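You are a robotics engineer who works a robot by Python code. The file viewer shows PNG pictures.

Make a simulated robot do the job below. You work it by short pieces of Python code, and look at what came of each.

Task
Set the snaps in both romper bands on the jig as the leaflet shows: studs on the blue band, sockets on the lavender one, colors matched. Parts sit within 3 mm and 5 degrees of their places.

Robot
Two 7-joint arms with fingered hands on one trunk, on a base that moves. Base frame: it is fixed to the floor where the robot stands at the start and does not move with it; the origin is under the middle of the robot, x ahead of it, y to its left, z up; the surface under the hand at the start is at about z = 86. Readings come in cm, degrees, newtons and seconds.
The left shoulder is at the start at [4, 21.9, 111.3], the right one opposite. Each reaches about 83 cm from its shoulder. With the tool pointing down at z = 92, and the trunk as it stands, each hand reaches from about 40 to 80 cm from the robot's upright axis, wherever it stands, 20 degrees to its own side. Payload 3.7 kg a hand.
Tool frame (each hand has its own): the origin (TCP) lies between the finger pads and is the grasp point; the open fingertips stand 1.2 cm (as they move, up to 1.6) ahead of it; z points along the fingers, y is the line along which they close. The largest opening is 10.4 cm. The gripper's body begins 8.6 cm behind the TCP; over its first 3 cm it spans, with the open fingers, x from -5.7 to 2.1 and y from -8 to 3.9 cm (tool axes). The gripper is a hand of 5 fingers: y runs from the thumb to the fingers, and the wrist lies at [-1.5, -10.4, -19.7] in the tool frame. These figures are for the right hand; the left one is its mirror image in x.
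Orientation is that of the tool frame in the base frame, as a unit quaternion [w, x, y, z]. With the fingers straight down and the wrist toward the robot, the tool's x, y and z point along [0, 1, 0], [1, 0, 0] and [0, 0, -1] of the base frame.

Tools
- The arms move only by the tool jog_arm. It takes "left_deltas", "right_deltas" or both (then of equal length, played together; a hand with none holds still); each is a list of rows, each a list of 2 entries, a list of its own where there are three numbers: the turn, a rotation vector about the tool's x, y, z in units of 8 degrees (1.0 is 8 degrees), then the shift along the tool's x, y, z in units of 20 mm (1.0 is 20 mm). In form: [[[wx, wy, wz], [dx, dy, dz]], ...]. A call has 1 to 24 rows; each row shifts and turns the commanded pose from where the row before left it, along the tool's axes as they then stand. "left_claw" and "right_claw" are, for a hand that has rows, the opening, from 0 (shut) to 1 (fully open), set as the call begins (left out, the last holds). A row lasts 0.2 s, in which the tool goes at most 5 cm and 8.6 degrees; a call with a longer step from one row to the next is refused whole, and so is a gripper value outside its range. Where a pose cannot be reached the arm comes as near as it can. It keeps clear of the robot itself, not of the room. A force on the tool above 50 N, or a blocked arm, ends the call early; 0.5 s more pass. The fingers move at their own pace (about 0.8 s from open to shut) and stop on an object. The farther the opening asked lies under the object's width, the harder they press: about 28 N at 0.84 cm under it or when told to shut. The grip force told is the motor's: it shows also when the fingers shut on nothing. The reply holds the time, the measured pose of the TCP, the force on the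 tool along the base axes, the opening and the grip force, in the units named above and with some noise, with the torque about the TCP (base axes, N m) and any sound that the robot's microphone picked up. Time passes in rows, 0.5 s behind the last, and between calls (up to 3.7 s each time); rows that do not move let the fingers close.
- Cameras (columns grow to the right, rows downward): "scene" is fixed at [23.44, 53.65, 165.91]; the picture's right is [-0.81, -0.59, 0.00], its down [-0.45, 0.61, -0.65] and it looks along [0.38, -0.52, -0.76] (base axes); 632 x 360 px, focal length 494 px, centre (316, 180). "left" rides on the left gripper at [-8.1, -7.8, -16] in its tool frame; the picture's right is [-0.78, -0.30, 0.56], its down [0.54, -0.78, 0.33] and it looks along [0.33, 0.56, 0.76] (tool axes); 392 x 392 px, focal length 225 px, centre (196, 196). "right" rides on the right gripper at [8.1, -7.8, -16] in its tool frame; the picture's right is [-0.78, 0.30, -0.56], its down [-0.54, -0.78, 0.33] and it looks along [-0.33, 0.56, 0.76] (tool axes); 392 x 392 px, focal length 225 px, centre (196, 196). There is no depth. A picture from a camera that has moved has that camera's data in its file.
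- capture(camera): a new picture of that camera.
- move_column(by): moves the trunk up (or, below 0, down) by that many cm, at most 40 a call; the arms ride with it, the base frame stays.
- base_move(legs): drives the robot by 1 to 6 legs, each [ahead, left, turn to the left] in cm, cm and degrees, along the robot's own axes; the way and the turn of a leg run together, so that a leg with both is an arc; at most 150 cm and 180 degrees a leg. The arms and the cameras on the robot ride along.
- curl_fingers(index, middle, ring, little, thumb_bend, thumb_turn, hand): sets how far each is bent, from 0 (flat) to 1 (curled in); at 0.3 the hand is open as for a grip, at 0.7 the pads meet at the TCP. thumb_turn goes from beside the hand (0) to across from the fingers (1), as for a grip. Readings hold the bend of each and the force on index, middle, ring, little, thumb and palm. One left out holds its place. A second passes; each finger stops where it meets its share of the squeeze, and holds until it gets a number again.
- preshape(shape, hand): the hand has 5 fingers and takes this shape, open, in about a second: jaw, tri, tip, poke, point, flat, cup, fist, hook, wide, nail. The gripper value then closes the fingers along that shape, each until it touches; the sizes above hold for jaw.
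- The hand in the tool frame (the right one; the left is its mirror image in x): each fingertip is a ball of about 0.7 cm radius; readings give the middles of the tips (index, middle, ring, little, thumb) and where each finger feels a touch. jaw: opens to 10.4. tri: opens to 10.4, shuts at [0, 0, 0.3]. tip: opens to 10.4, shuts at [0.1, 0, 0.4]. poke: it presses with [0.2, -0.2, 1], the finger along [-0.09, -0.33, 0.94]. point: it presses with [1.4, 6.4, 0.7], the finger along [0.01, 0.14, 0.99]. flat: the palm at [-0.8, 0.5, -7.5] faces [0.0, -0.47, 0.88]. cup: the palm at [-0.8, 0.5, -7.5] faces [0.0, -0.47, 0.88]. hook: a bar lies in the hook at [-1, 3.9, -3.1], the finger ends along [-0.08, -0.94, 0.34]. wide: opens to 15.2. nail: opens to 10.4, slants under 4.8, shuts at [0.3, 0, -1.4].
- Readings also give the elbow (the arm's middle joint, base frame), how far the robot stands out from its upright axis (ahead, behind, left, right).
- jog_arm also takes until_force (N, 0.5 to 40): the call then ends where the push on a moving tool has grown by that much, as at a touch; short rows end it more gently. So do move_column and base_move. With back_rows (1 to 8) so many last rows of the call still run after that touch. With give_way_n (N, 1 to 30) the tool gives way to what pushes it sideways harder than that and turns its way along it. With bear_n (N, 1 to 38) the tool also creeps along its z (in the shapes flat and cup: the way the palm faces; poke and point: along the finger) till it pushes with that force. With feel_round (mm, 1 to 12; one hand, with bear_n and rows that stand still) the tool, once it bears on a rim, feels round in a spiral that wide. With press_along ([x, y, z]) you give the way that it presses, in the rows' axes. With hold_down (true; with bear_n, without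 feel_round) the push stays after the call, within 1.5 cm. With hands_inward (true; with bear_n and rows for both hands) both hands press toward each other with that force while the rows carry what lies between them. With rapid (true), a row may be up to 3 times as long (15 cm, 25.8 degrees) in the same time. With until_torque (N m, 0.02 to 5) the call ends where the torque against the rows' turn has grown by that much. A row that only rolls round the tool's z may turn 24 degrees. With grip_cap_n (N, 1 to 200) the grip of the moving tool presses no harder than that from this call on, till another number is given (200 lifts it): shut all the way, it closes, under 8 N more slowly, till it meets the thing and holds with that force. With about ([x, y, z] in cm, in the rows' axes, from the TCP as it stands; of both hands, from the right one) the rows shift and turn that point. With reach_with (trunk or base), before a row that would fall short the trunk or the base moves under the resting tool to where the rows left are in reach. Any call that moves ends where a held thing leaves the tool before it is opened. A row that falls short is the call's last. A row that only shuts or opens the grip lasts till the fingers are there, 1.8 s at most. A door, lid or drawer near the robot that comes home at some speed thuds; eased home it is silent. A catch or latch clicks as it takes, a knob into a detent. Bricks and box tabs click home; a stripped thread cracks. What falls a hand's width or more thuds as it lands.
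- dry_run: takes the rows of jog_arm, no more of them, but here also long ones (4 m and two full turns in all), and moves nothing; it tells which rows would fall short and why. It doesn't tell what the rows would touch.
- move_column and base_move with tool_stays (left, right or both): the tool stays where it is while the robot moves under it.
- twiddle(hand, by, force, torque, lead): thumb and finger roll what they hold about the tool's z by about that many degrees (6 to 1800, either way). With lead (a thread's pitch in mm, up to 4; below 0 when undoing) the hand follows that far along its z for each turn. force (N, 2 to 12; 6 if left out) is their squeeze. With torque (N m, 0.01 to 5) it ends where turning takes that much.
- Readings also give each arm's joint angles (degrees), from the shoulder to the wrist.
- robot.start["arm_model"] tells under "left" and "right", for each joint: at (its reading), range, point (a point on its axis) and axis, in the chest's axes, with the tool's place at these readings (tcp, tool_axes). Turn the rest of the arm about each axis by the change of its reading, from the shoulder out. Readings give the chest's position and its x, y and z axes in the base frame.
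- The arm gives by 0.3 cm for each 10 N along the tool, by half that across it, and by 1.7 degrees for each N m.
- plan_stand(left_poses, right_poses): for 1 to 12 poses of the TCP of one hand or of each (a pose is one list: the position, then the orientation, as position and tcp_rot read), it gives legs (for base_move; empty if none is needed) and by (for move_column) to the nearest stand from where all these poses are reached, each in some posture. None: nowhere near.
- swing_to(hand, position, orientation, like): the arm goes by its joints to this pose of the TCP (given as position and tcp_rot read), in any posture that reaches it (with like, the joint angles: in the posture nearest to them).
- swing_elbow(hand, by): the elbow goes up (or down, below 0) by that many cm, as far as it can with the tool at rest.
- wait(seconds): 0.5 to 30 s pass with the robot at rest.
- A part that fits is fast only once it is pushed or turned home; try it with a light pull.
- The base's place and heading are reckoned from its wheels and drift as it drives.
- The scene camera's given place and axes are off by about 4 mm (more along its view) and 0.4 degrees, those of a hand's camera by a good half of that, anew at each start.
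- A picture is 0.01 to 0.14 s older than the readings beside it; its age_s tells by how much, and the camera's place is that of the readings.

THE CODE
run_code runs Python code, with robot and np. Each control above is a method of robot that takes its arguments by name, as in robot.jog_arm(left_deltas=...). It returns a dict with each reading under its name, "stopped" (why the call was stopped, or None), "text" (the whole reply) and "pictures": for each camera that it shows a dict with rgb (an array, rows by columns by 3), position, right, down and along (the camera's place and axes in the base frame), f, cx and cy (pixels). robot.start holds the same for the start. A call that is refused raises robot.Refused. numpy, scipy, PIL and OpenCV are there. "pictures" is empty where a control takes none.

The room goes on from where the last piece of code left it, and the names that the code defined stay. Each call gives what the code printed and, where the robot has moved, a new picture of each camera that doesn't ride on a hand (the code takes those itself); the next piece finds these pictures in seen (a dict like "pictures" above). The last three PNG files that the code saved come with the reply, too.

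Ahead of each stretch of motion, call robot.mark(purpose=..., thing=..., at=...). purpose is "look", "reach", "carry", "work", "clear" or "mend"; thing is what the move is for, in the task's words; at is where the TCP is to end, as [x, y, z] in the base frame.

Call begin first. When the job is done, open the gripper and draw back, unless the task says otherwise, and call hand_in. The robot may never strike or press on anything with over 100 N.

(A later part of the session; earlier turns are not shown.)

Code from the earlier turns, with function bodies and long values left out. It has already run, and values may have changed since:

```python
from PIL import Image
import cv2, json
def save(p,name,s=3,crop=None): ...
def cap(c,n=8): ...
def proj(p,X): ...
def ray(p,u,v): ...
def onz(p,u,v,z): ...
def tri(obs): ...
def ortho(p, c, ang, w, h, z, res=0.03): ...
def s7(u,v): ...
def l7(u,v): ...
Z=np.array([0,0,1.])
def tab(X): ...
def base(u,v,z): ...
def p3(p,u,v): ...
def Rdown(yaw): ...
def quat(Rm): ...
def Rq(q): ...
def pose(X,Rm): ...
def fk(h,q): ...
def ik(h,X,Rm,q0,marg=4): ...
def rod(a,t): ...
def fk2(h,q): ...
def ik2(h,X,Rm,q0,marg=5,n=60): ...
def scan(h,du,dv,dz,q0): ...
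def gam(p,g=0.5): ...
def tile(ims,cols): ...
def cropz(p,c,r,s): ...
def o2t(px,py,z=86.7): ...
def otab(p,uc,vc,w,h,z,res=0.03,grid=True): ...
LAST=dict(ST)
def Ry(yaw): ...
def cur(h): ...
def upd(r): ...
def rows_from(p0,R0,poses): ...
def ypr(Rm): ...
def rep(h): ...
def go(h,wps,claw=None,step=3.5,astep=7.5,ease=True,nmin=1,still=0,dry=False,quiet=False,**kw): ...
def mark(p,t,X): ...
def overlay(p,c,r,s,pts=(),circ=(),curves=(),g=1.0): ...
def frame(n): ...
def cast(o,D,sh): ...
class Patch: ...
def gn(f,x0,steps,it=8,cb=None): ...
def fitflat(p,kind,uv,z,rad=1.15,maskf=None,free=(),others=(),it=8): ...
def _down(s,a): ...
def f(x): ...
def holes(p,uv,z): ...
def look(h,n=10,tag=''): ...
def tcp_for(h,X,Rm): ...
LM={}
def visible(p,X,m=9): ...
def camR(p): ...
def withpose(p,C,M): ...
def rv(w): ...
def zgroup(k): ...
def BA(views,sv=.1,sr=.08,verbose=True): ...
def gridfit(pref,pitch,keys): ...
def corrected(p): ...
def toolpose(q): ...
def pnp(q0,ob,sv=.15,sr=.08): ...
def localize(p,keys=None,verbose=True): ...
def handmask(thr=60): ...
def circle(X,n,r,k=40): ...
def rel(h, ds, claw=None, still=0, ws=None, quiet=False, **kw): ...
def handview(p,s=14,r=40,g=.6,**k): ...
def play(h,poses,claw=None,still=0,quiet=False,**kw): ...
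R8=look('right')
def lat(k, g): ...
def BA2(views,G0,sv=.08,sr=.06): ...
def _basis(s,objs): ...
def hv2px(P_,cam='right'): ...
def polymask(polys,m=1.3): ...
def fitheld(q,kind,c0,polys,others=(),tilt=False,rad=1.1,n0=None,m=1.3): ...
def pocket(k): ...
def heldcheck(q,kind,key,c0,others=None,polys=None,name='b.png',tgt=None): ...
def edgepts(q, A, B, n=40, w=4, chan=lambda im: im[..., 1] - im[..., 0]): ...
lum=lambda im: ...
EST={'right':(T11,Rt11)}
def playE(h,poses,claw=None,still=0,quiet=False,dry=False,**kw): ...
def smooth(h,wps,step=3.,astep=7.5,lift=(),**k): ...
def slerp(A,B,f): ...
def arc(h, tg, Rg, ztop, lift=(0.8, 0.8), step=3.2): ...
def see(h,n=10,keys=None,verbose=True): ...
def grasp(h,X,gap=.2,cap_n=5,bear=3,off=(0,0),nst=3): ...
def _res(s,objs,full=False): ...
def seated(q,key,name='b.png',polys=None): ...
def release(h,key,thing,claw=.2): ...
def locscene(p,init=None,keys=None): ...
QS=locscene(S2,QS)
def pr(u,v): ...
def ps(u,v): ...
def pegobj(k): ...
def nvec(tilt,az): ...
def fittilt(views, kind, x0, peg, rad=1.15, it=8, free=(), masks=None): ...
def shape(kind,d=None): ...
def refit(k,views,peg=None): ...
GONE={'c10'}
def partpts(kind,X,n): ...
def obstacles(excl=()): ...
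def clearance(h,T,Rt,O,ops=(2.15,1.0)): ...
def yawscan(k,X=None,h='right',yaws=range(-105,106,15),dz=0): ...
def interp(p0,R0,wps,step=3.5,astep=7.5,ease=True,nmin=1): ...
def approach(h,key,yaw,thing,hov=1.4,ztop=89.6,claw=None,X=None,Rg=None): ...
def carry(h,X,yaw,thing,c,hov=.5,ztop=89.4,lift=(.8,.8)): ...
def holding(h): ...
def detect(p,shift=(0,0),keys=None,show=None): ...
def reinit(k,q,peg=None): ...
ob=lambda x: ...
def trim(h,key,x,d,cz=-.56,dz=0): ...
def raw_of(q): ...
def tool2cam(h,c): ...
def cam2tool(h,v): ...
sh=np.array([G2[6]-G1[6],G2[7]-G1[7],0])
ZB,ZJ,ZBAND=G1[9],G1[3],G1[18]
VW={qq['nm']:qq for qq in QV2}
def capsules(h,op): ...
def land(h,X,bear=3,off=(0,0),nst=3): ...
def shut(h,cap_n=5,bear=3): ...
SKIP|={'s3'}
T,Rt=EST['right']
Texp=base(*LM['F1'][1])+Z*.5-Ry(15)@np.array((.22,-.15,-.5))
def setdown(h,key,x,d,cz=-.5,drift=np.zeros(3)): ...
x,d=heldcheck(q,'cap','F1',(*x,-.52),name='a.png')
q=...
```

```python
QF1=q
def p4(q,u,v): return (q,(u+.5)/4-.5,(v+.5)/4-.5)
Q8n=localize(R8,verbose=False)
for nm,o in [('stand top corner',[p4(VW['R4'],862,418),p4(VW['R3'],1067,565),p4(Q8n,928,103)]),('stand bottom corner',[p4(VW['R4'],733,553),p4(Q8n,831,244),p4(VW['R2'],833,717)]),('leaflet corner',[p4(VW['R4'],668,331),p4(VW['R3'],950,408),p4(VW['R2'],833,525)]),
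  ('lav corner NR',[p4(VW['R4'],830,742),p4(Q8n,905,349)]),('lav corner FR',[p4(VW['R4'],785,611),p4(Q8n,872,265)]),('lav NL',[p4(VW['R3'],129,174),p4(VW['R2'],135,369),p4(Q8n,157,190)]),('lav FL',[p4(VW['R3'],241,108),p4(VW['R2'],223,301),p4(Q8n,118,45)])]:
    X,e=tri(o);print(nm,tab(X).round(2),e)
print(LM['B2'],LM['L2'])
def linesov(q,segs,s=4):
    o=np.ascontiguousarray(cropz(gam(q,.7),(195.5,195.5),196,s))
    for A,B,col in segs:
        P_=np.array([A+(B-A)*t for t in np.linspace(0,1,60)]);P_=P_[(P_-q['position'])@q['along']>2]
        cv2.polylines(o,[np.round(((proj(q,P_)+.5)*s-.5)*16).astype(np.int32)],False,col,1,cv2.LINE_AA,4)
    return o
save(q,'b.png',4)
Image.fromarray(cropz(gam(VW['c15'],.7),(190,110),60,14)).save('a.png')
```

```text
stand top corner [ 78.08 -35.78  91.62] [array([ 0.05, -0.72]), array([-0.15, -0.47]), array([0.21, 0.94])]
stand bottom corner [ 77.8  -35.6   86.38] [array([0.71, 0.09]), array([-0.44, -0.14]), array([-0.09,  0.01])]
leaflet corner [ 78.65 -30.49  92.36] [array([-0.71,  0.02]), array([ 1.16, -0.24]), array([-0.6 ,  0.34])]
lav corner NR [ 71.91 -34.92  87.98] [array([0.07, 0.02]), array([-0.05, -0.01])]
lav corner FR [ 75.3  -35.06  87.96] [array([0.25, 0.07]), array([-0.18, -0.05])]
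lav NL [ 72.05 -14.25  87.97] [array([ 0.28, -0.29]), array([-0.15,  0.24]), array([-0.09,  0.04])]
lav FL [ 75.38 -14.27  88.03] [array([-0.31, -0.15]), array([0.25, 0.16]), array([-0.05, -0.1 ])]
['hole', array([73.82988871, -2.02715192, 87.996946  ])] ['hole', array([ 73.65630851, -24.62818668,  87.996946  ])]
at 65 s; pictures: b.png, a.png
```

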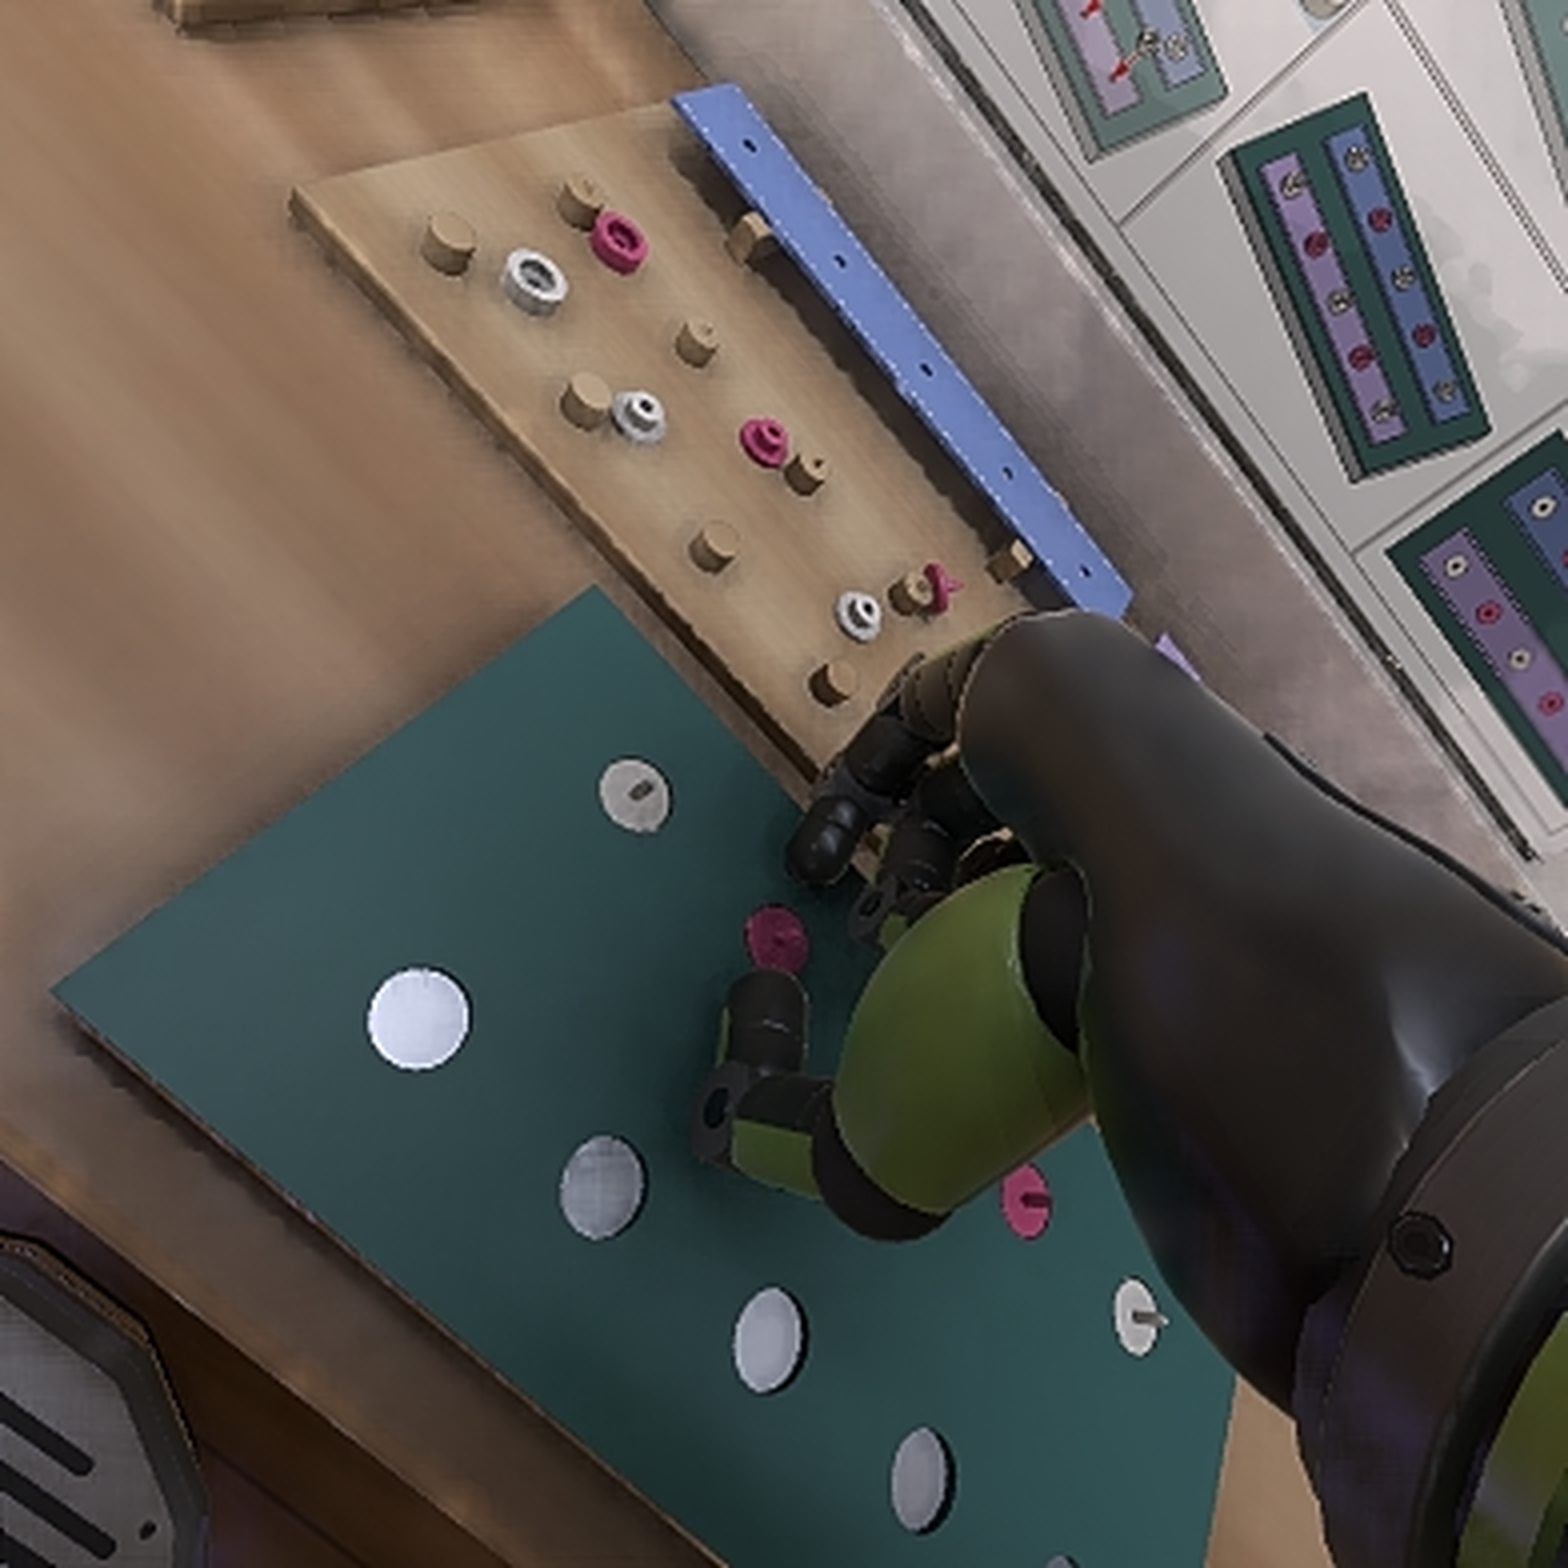

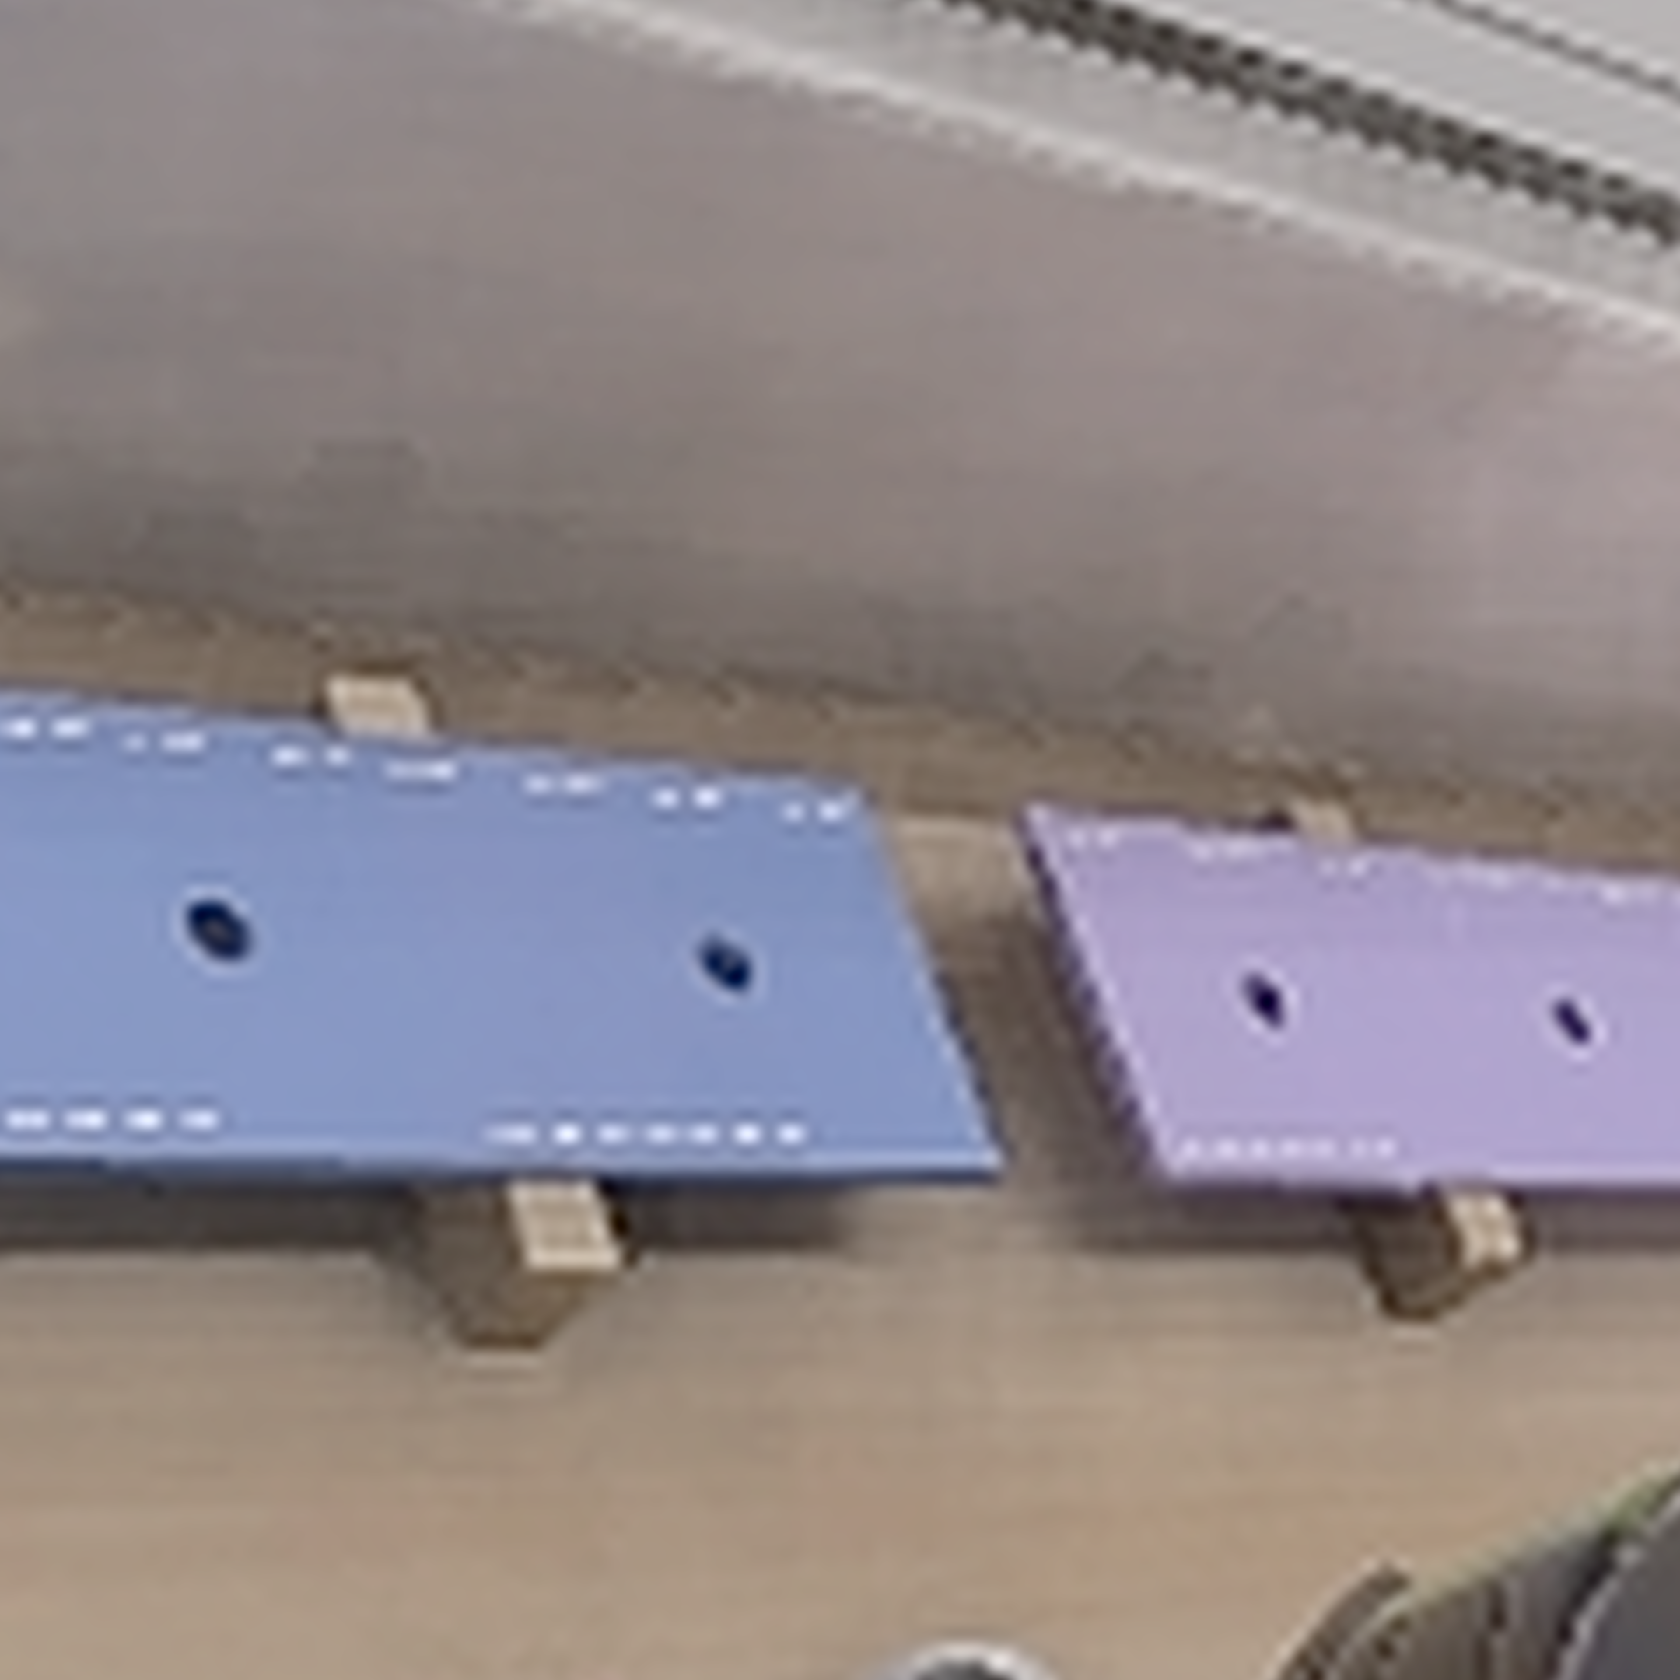

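```python
for k in ['F0','F3','F4']: seated(QF1,k)
tg=base(66,-4.5,91.5);mark('reach','blue band',base(73,-2.2,88.5))
playE('right',smooth('right',[(base(57,-8.5,90),Ry(12)),(tg,Ry(-.4))],lift=(.8,.8)))
upd(robot.preshape(shape='tip',hand='right'));rep('right');print(LAST['right_bend'],LAST['right_fingertips'])
playE('right',smooth('right',[(base(70.8,-2.3,90.8),Ry(-.4))],step=1.6),claw=.5,still=1);print(LAST['right_bend'],LAST['right_fingertips'])
pR=look('right');pS=cap('scene',8);pS['cam']='scene';pL=look('left')
save(pR,'a.png',4)
QSn=withpose(pS,QS['position']+base(*sh),camR(QS));QLn=corrected(pL)
T,Rt=toolpose(corrected(pR))
def sideview(qq,T,Rt,r,s,x=.3):
    pts=[(T+Rt@np.array([x,y,z]),(255,255,0) if y==5 else (0,255,255) if y==0 else (0,255,0)) for y in range(-5,7) for z in (0,-2,-4,-6)]
    return overlay(qq,proj(qq,T+Rt@np.array([.3,1.5,-3])),r,s,pts=pts,g=.55)
Image.fromarray(sideview(QSn,T,Rt,40,18)).save('b.png');Image.fromarray(sideview(QLn,T,Rt,45,16)).save('c.png')
```

```text
F0 seated fit uv offset [-0.04   0.036] 3.8
F3 seated fit uv offset [-0.028  0.007] 6.1
F4 seated fit uv offset [-0.065  0.033] 4.7
right t 66.8 uvz [65.96 -4.57 91.55] yaw,tilt -0.26 [0. 0.] F [-0.   0.5 -0.9] open 2.14 grip 0.0 ff [0.1, 0.0, 0.0, 0.0, 0.1, 0.0] stop None
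  tips [0.27, 1.81, -1.33] [0.25, -1.88, -1.49] q [101.4, 11.2, -103.5, 94.8, -117.6, 75.1, -89.5]
  >> right joints allow a turn about the tool's z of: [100.0, -60.0]
right t 67.7 uvz [65.98 -4.56 91.53] yaw,tilt -0.26 [0.1  0.06] F [-0.7  0.3  0.4] open 9.78 grip 0.0 ff [0.1, 0.0, 0.0, 0.1, 0.0, 0.0] stop None
  tips [-0.01, 5.78, 0.16] [0.06, -5.74, 0.19] q [101.3, 11.2, -103.5, 94.8, -117.8, 75.1, -89.4]
[0.3, 0.93, 0.95, 0.97, 0.35, 0.97] [[-0.01, 5.78, 0.16], [-0.89, -0.44, -4.73], [-2.38, -0.68, -5.65], [-3.58, -0.94, -6.21], [0.06, -5.74, 0.19]]
right t 69.2 uvz [70.72 -2.3  90.77] yaw,tilt -0.26 [-0.06  0.1 ] F [ 0.5  0.  -0.7] open 4.71 grip 0.1 ff [0.1, 0.1, 0.0, 0.0, 0.0, 0.0] stop None
  tips [0.02, 2.95, 0.39] [0.04, -3.19, 0.32] q [98.7, 5.0, -103.5, 79.4, -116.4, 70.8, -97.5]
  >> right joints allow a turn about the tool's z of: [60.0, -50.0]
[0.52, 0.94, 0.96, 0.97, 0.52, 1.0] [[0.02, 2.95, 0.39], [-0.89, -0.42, -4.76], [-2.54, -0.67, -5.59], [-3.71, -0.76, -6.32], [0.04, -3.19, 0.32]]
at 69 s; pictures: scene, a.png, b.png, c.png
```

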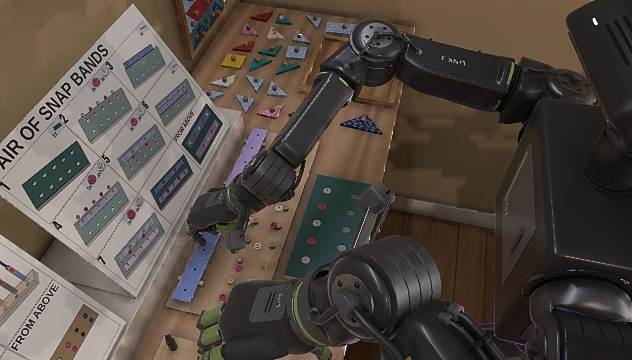

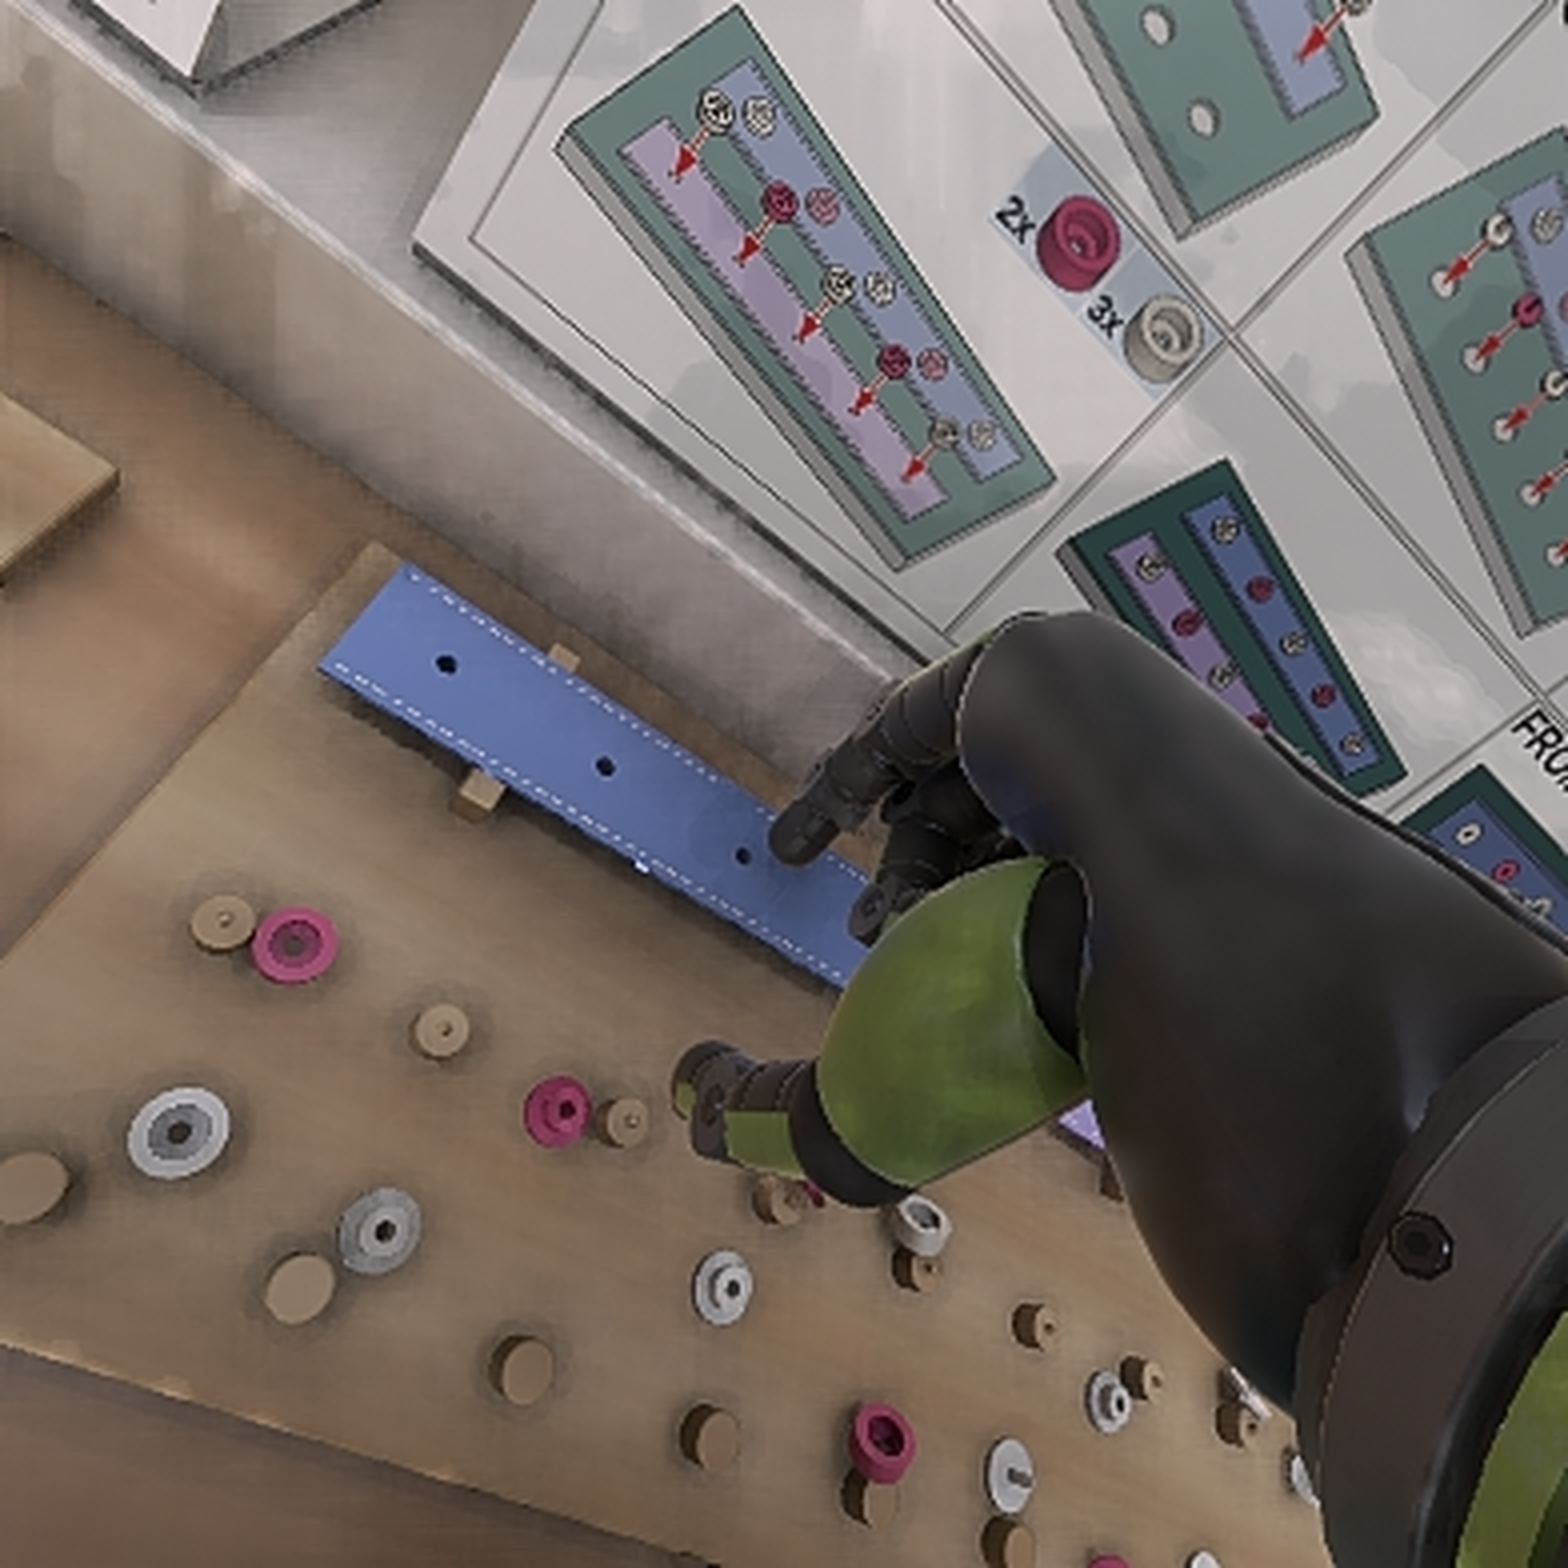

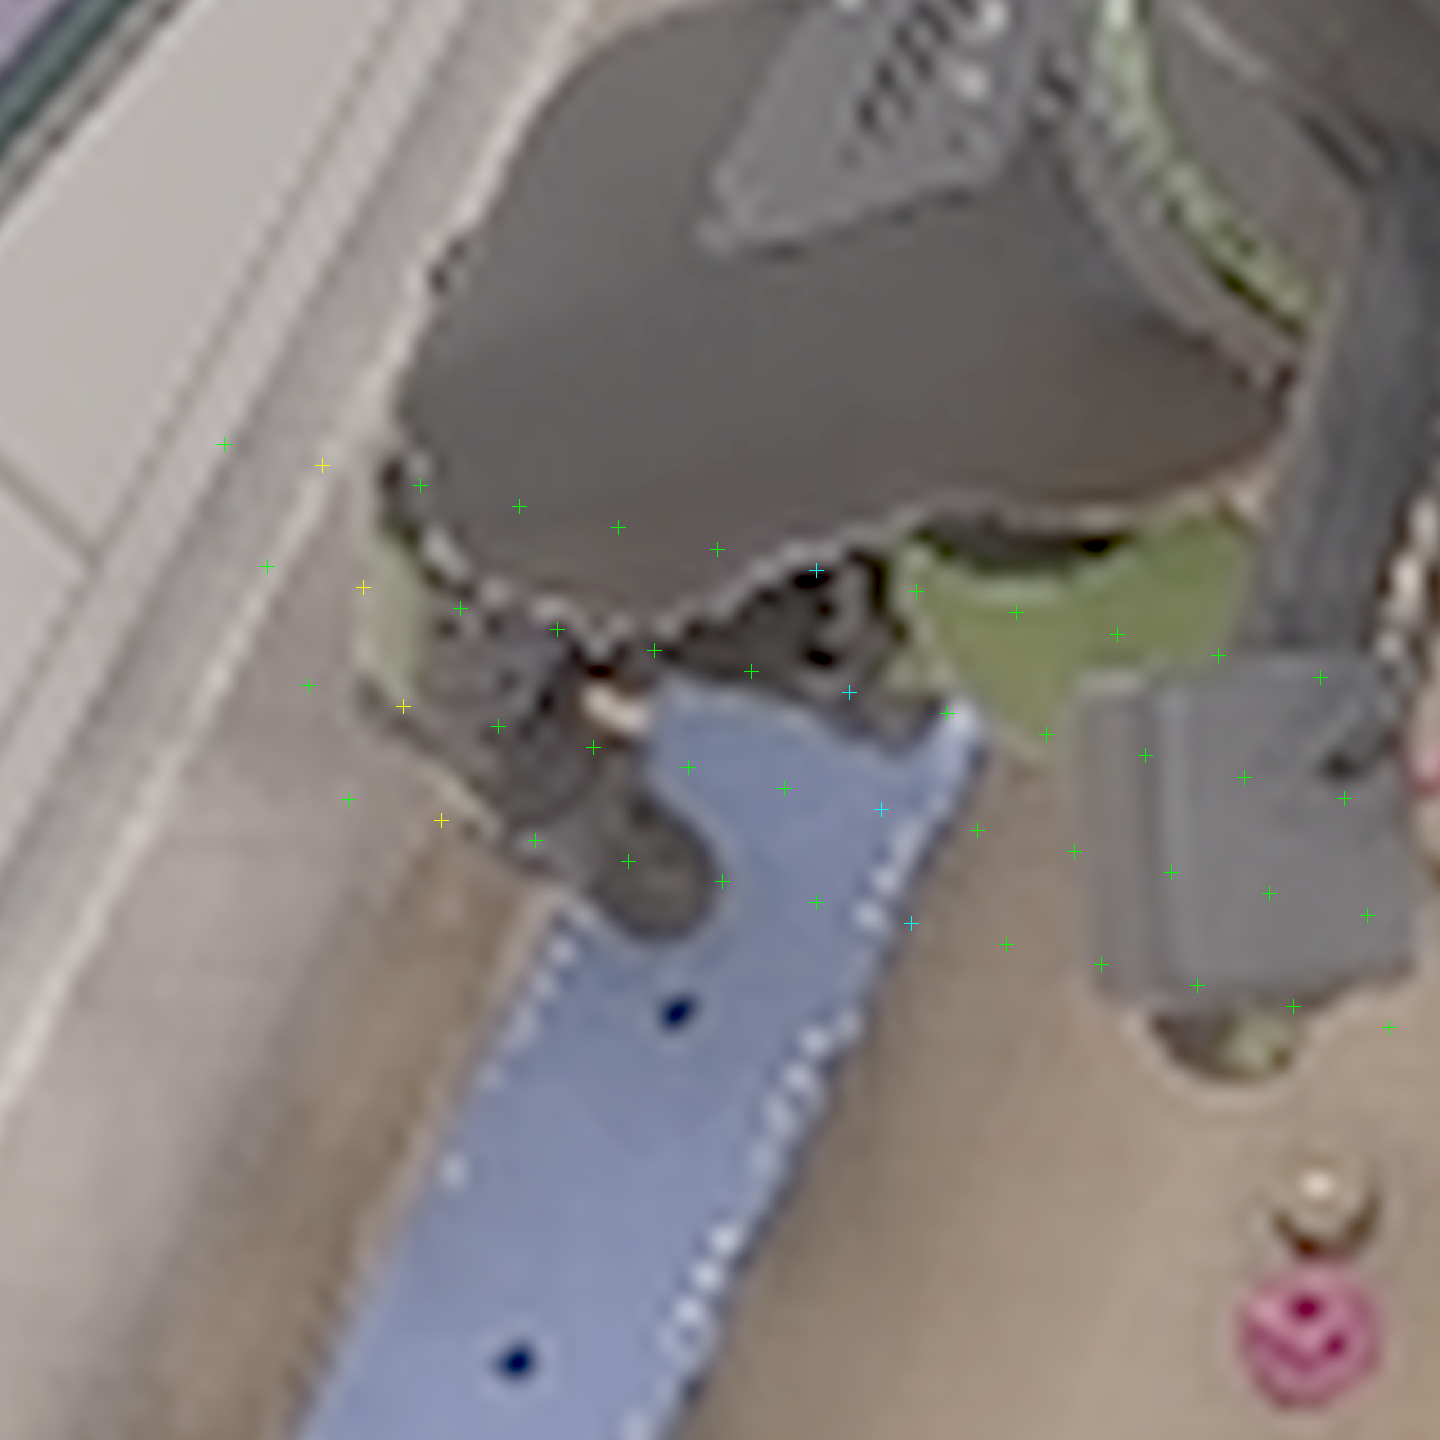

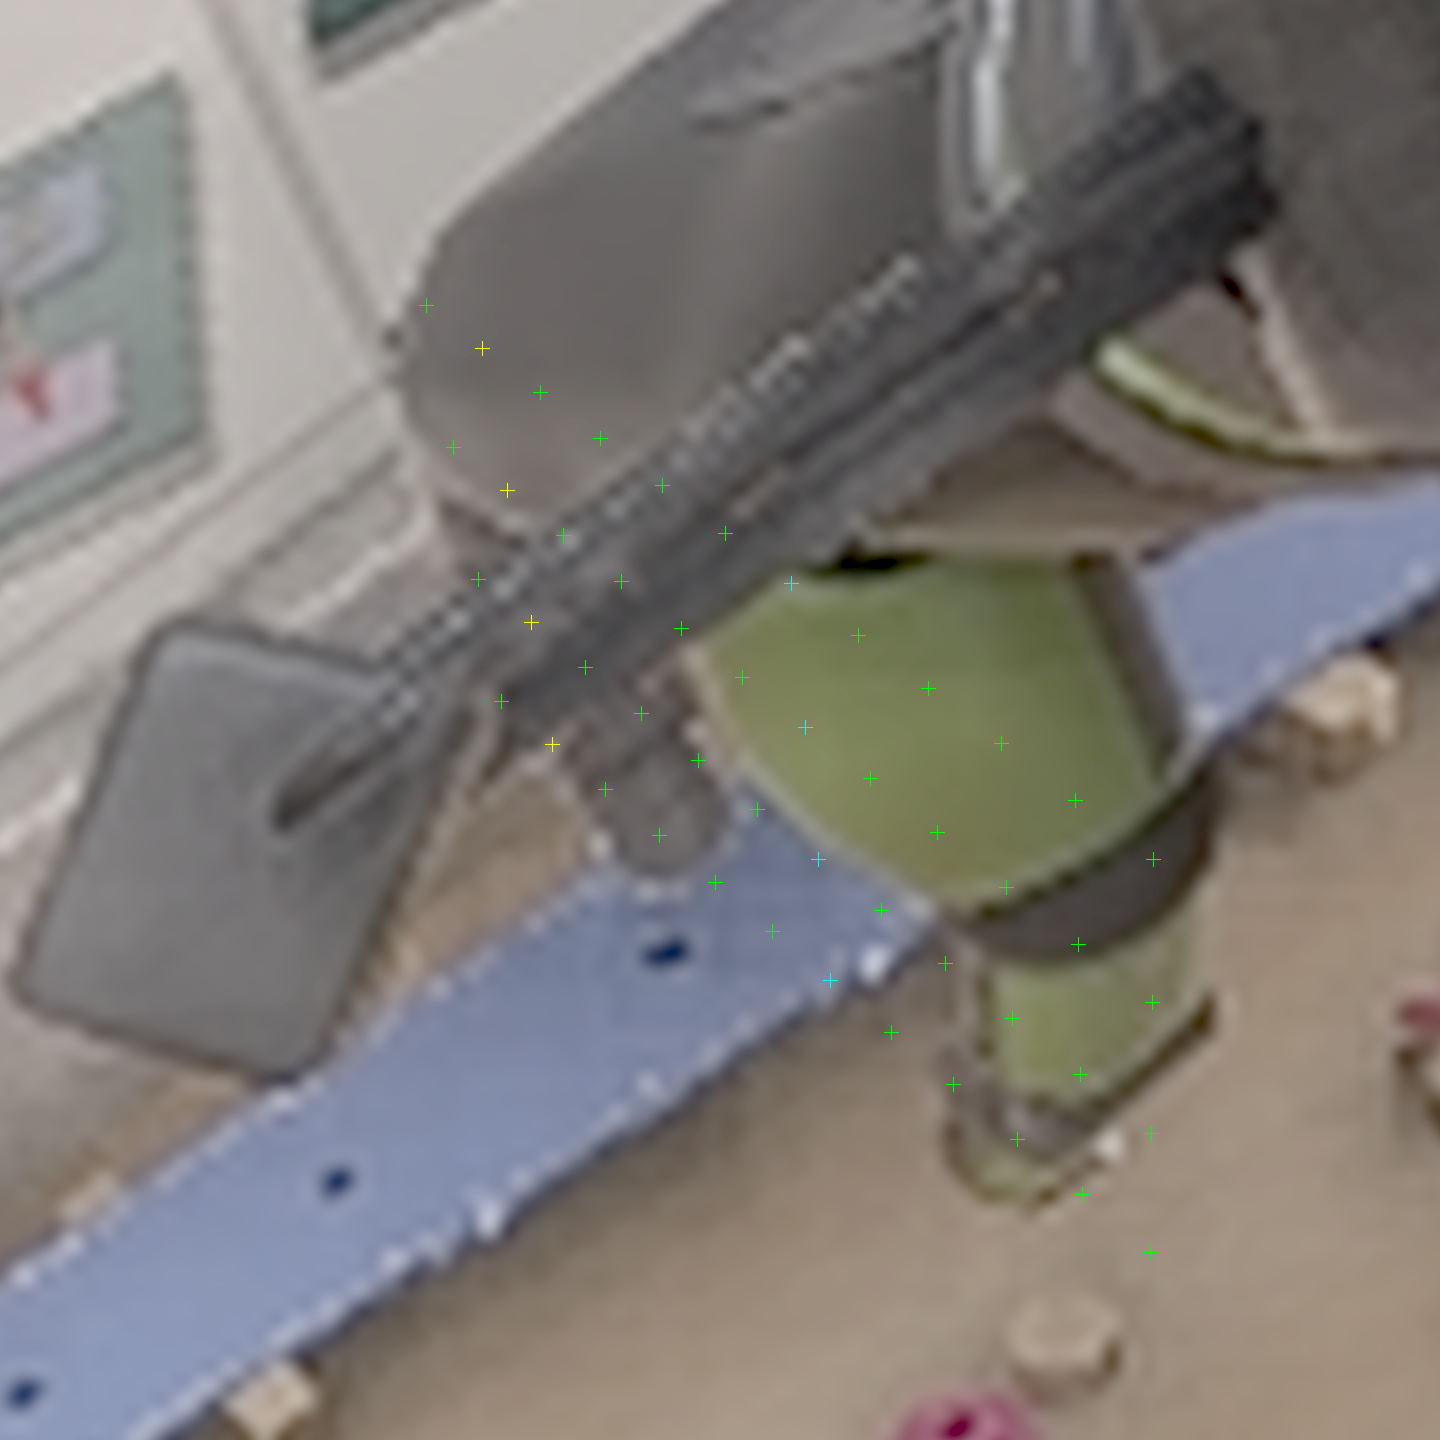

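```python
r=upd(robot.curl_fingers(index=.35,thumb_bend=.64,hand='right'));rep('right');print(LAST['right_bend'],LAST['right_fingertips'],LAST['right_shape'])
q=see('right');pS=cap('scene',8);pS['cam']='scene';pL=look('left')
QSn=withpose(pS,QSn['position'],camR(QSn));QLn=corrected(pL);T,Rt=EST['right']
Image.fromarray(sideview(QSn,T,Rt,40,18)).save('b.png')
tips=[T+Rt@q['tips'][i] for i in (0,4)]
Image.fromarray(overlay(q,(197,215),60,12,circ=[(t,.7,(255,255,0)) for t in tips],g=.6)).save('a.png')
# the stand's top edge near the blue band, from two views
for qq,nm in ((q,'now'),(QF1,'F1'),(VW['c15'],'c15')):
    E=edgepts(qq,base(78.35,8,91.6),base(78.15,-14,91.6),n=30,w=5,chan=lum)
    Pt=np.array([tab(onz(qq,*e,91.6)) for e in E]);print(nm,len(E),np.median(Pt[:,0]-(Pt[:,1]+2)*.0074).round(2),tab(qq['position']).round(1))
```

```text
right t 70.5 uvz [70.73 -2.31 90.79] yaw,tilt -0.26 [0.1  0.06] F [ 0.1 -0.2  0.1] open 4.44 grip 0.0 ff [0.1, 0.0, 0.0, 0.1, 0.1, 0.1] stop None
  tips [0.52, 4.37, 0.45] [0.23, -1.46, 0.31] q [98.7, 5.1, -103.5, 79.5, -116.5, 70.7, -97.4]
[0.41, 0.93, 0.95, 0.96, 0.65, 1.0] [[0.52, 4.37, 0.45], [-0.91, -0.37, -4.71], [-2.53, -0.74, -5.49], [-3.68, -0.8, -6.24], [0.23, -1.46, 0.31]] fingers
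see [70.797 -2.307 90.718] -0.22 [0.11 0.18] vs expected [-0.   -0.01 -0.08] n 17 med 0.15 bad ['k1']
now 13 78.55 [ 62.8   5.8 106.6]
F1 7 79.82 [ 45.6  -3.3 102.9]
c15 22 78.33 [ 62.3   4.7 104. ]
at 70 s; pictures: scene, b.png, a.png
```

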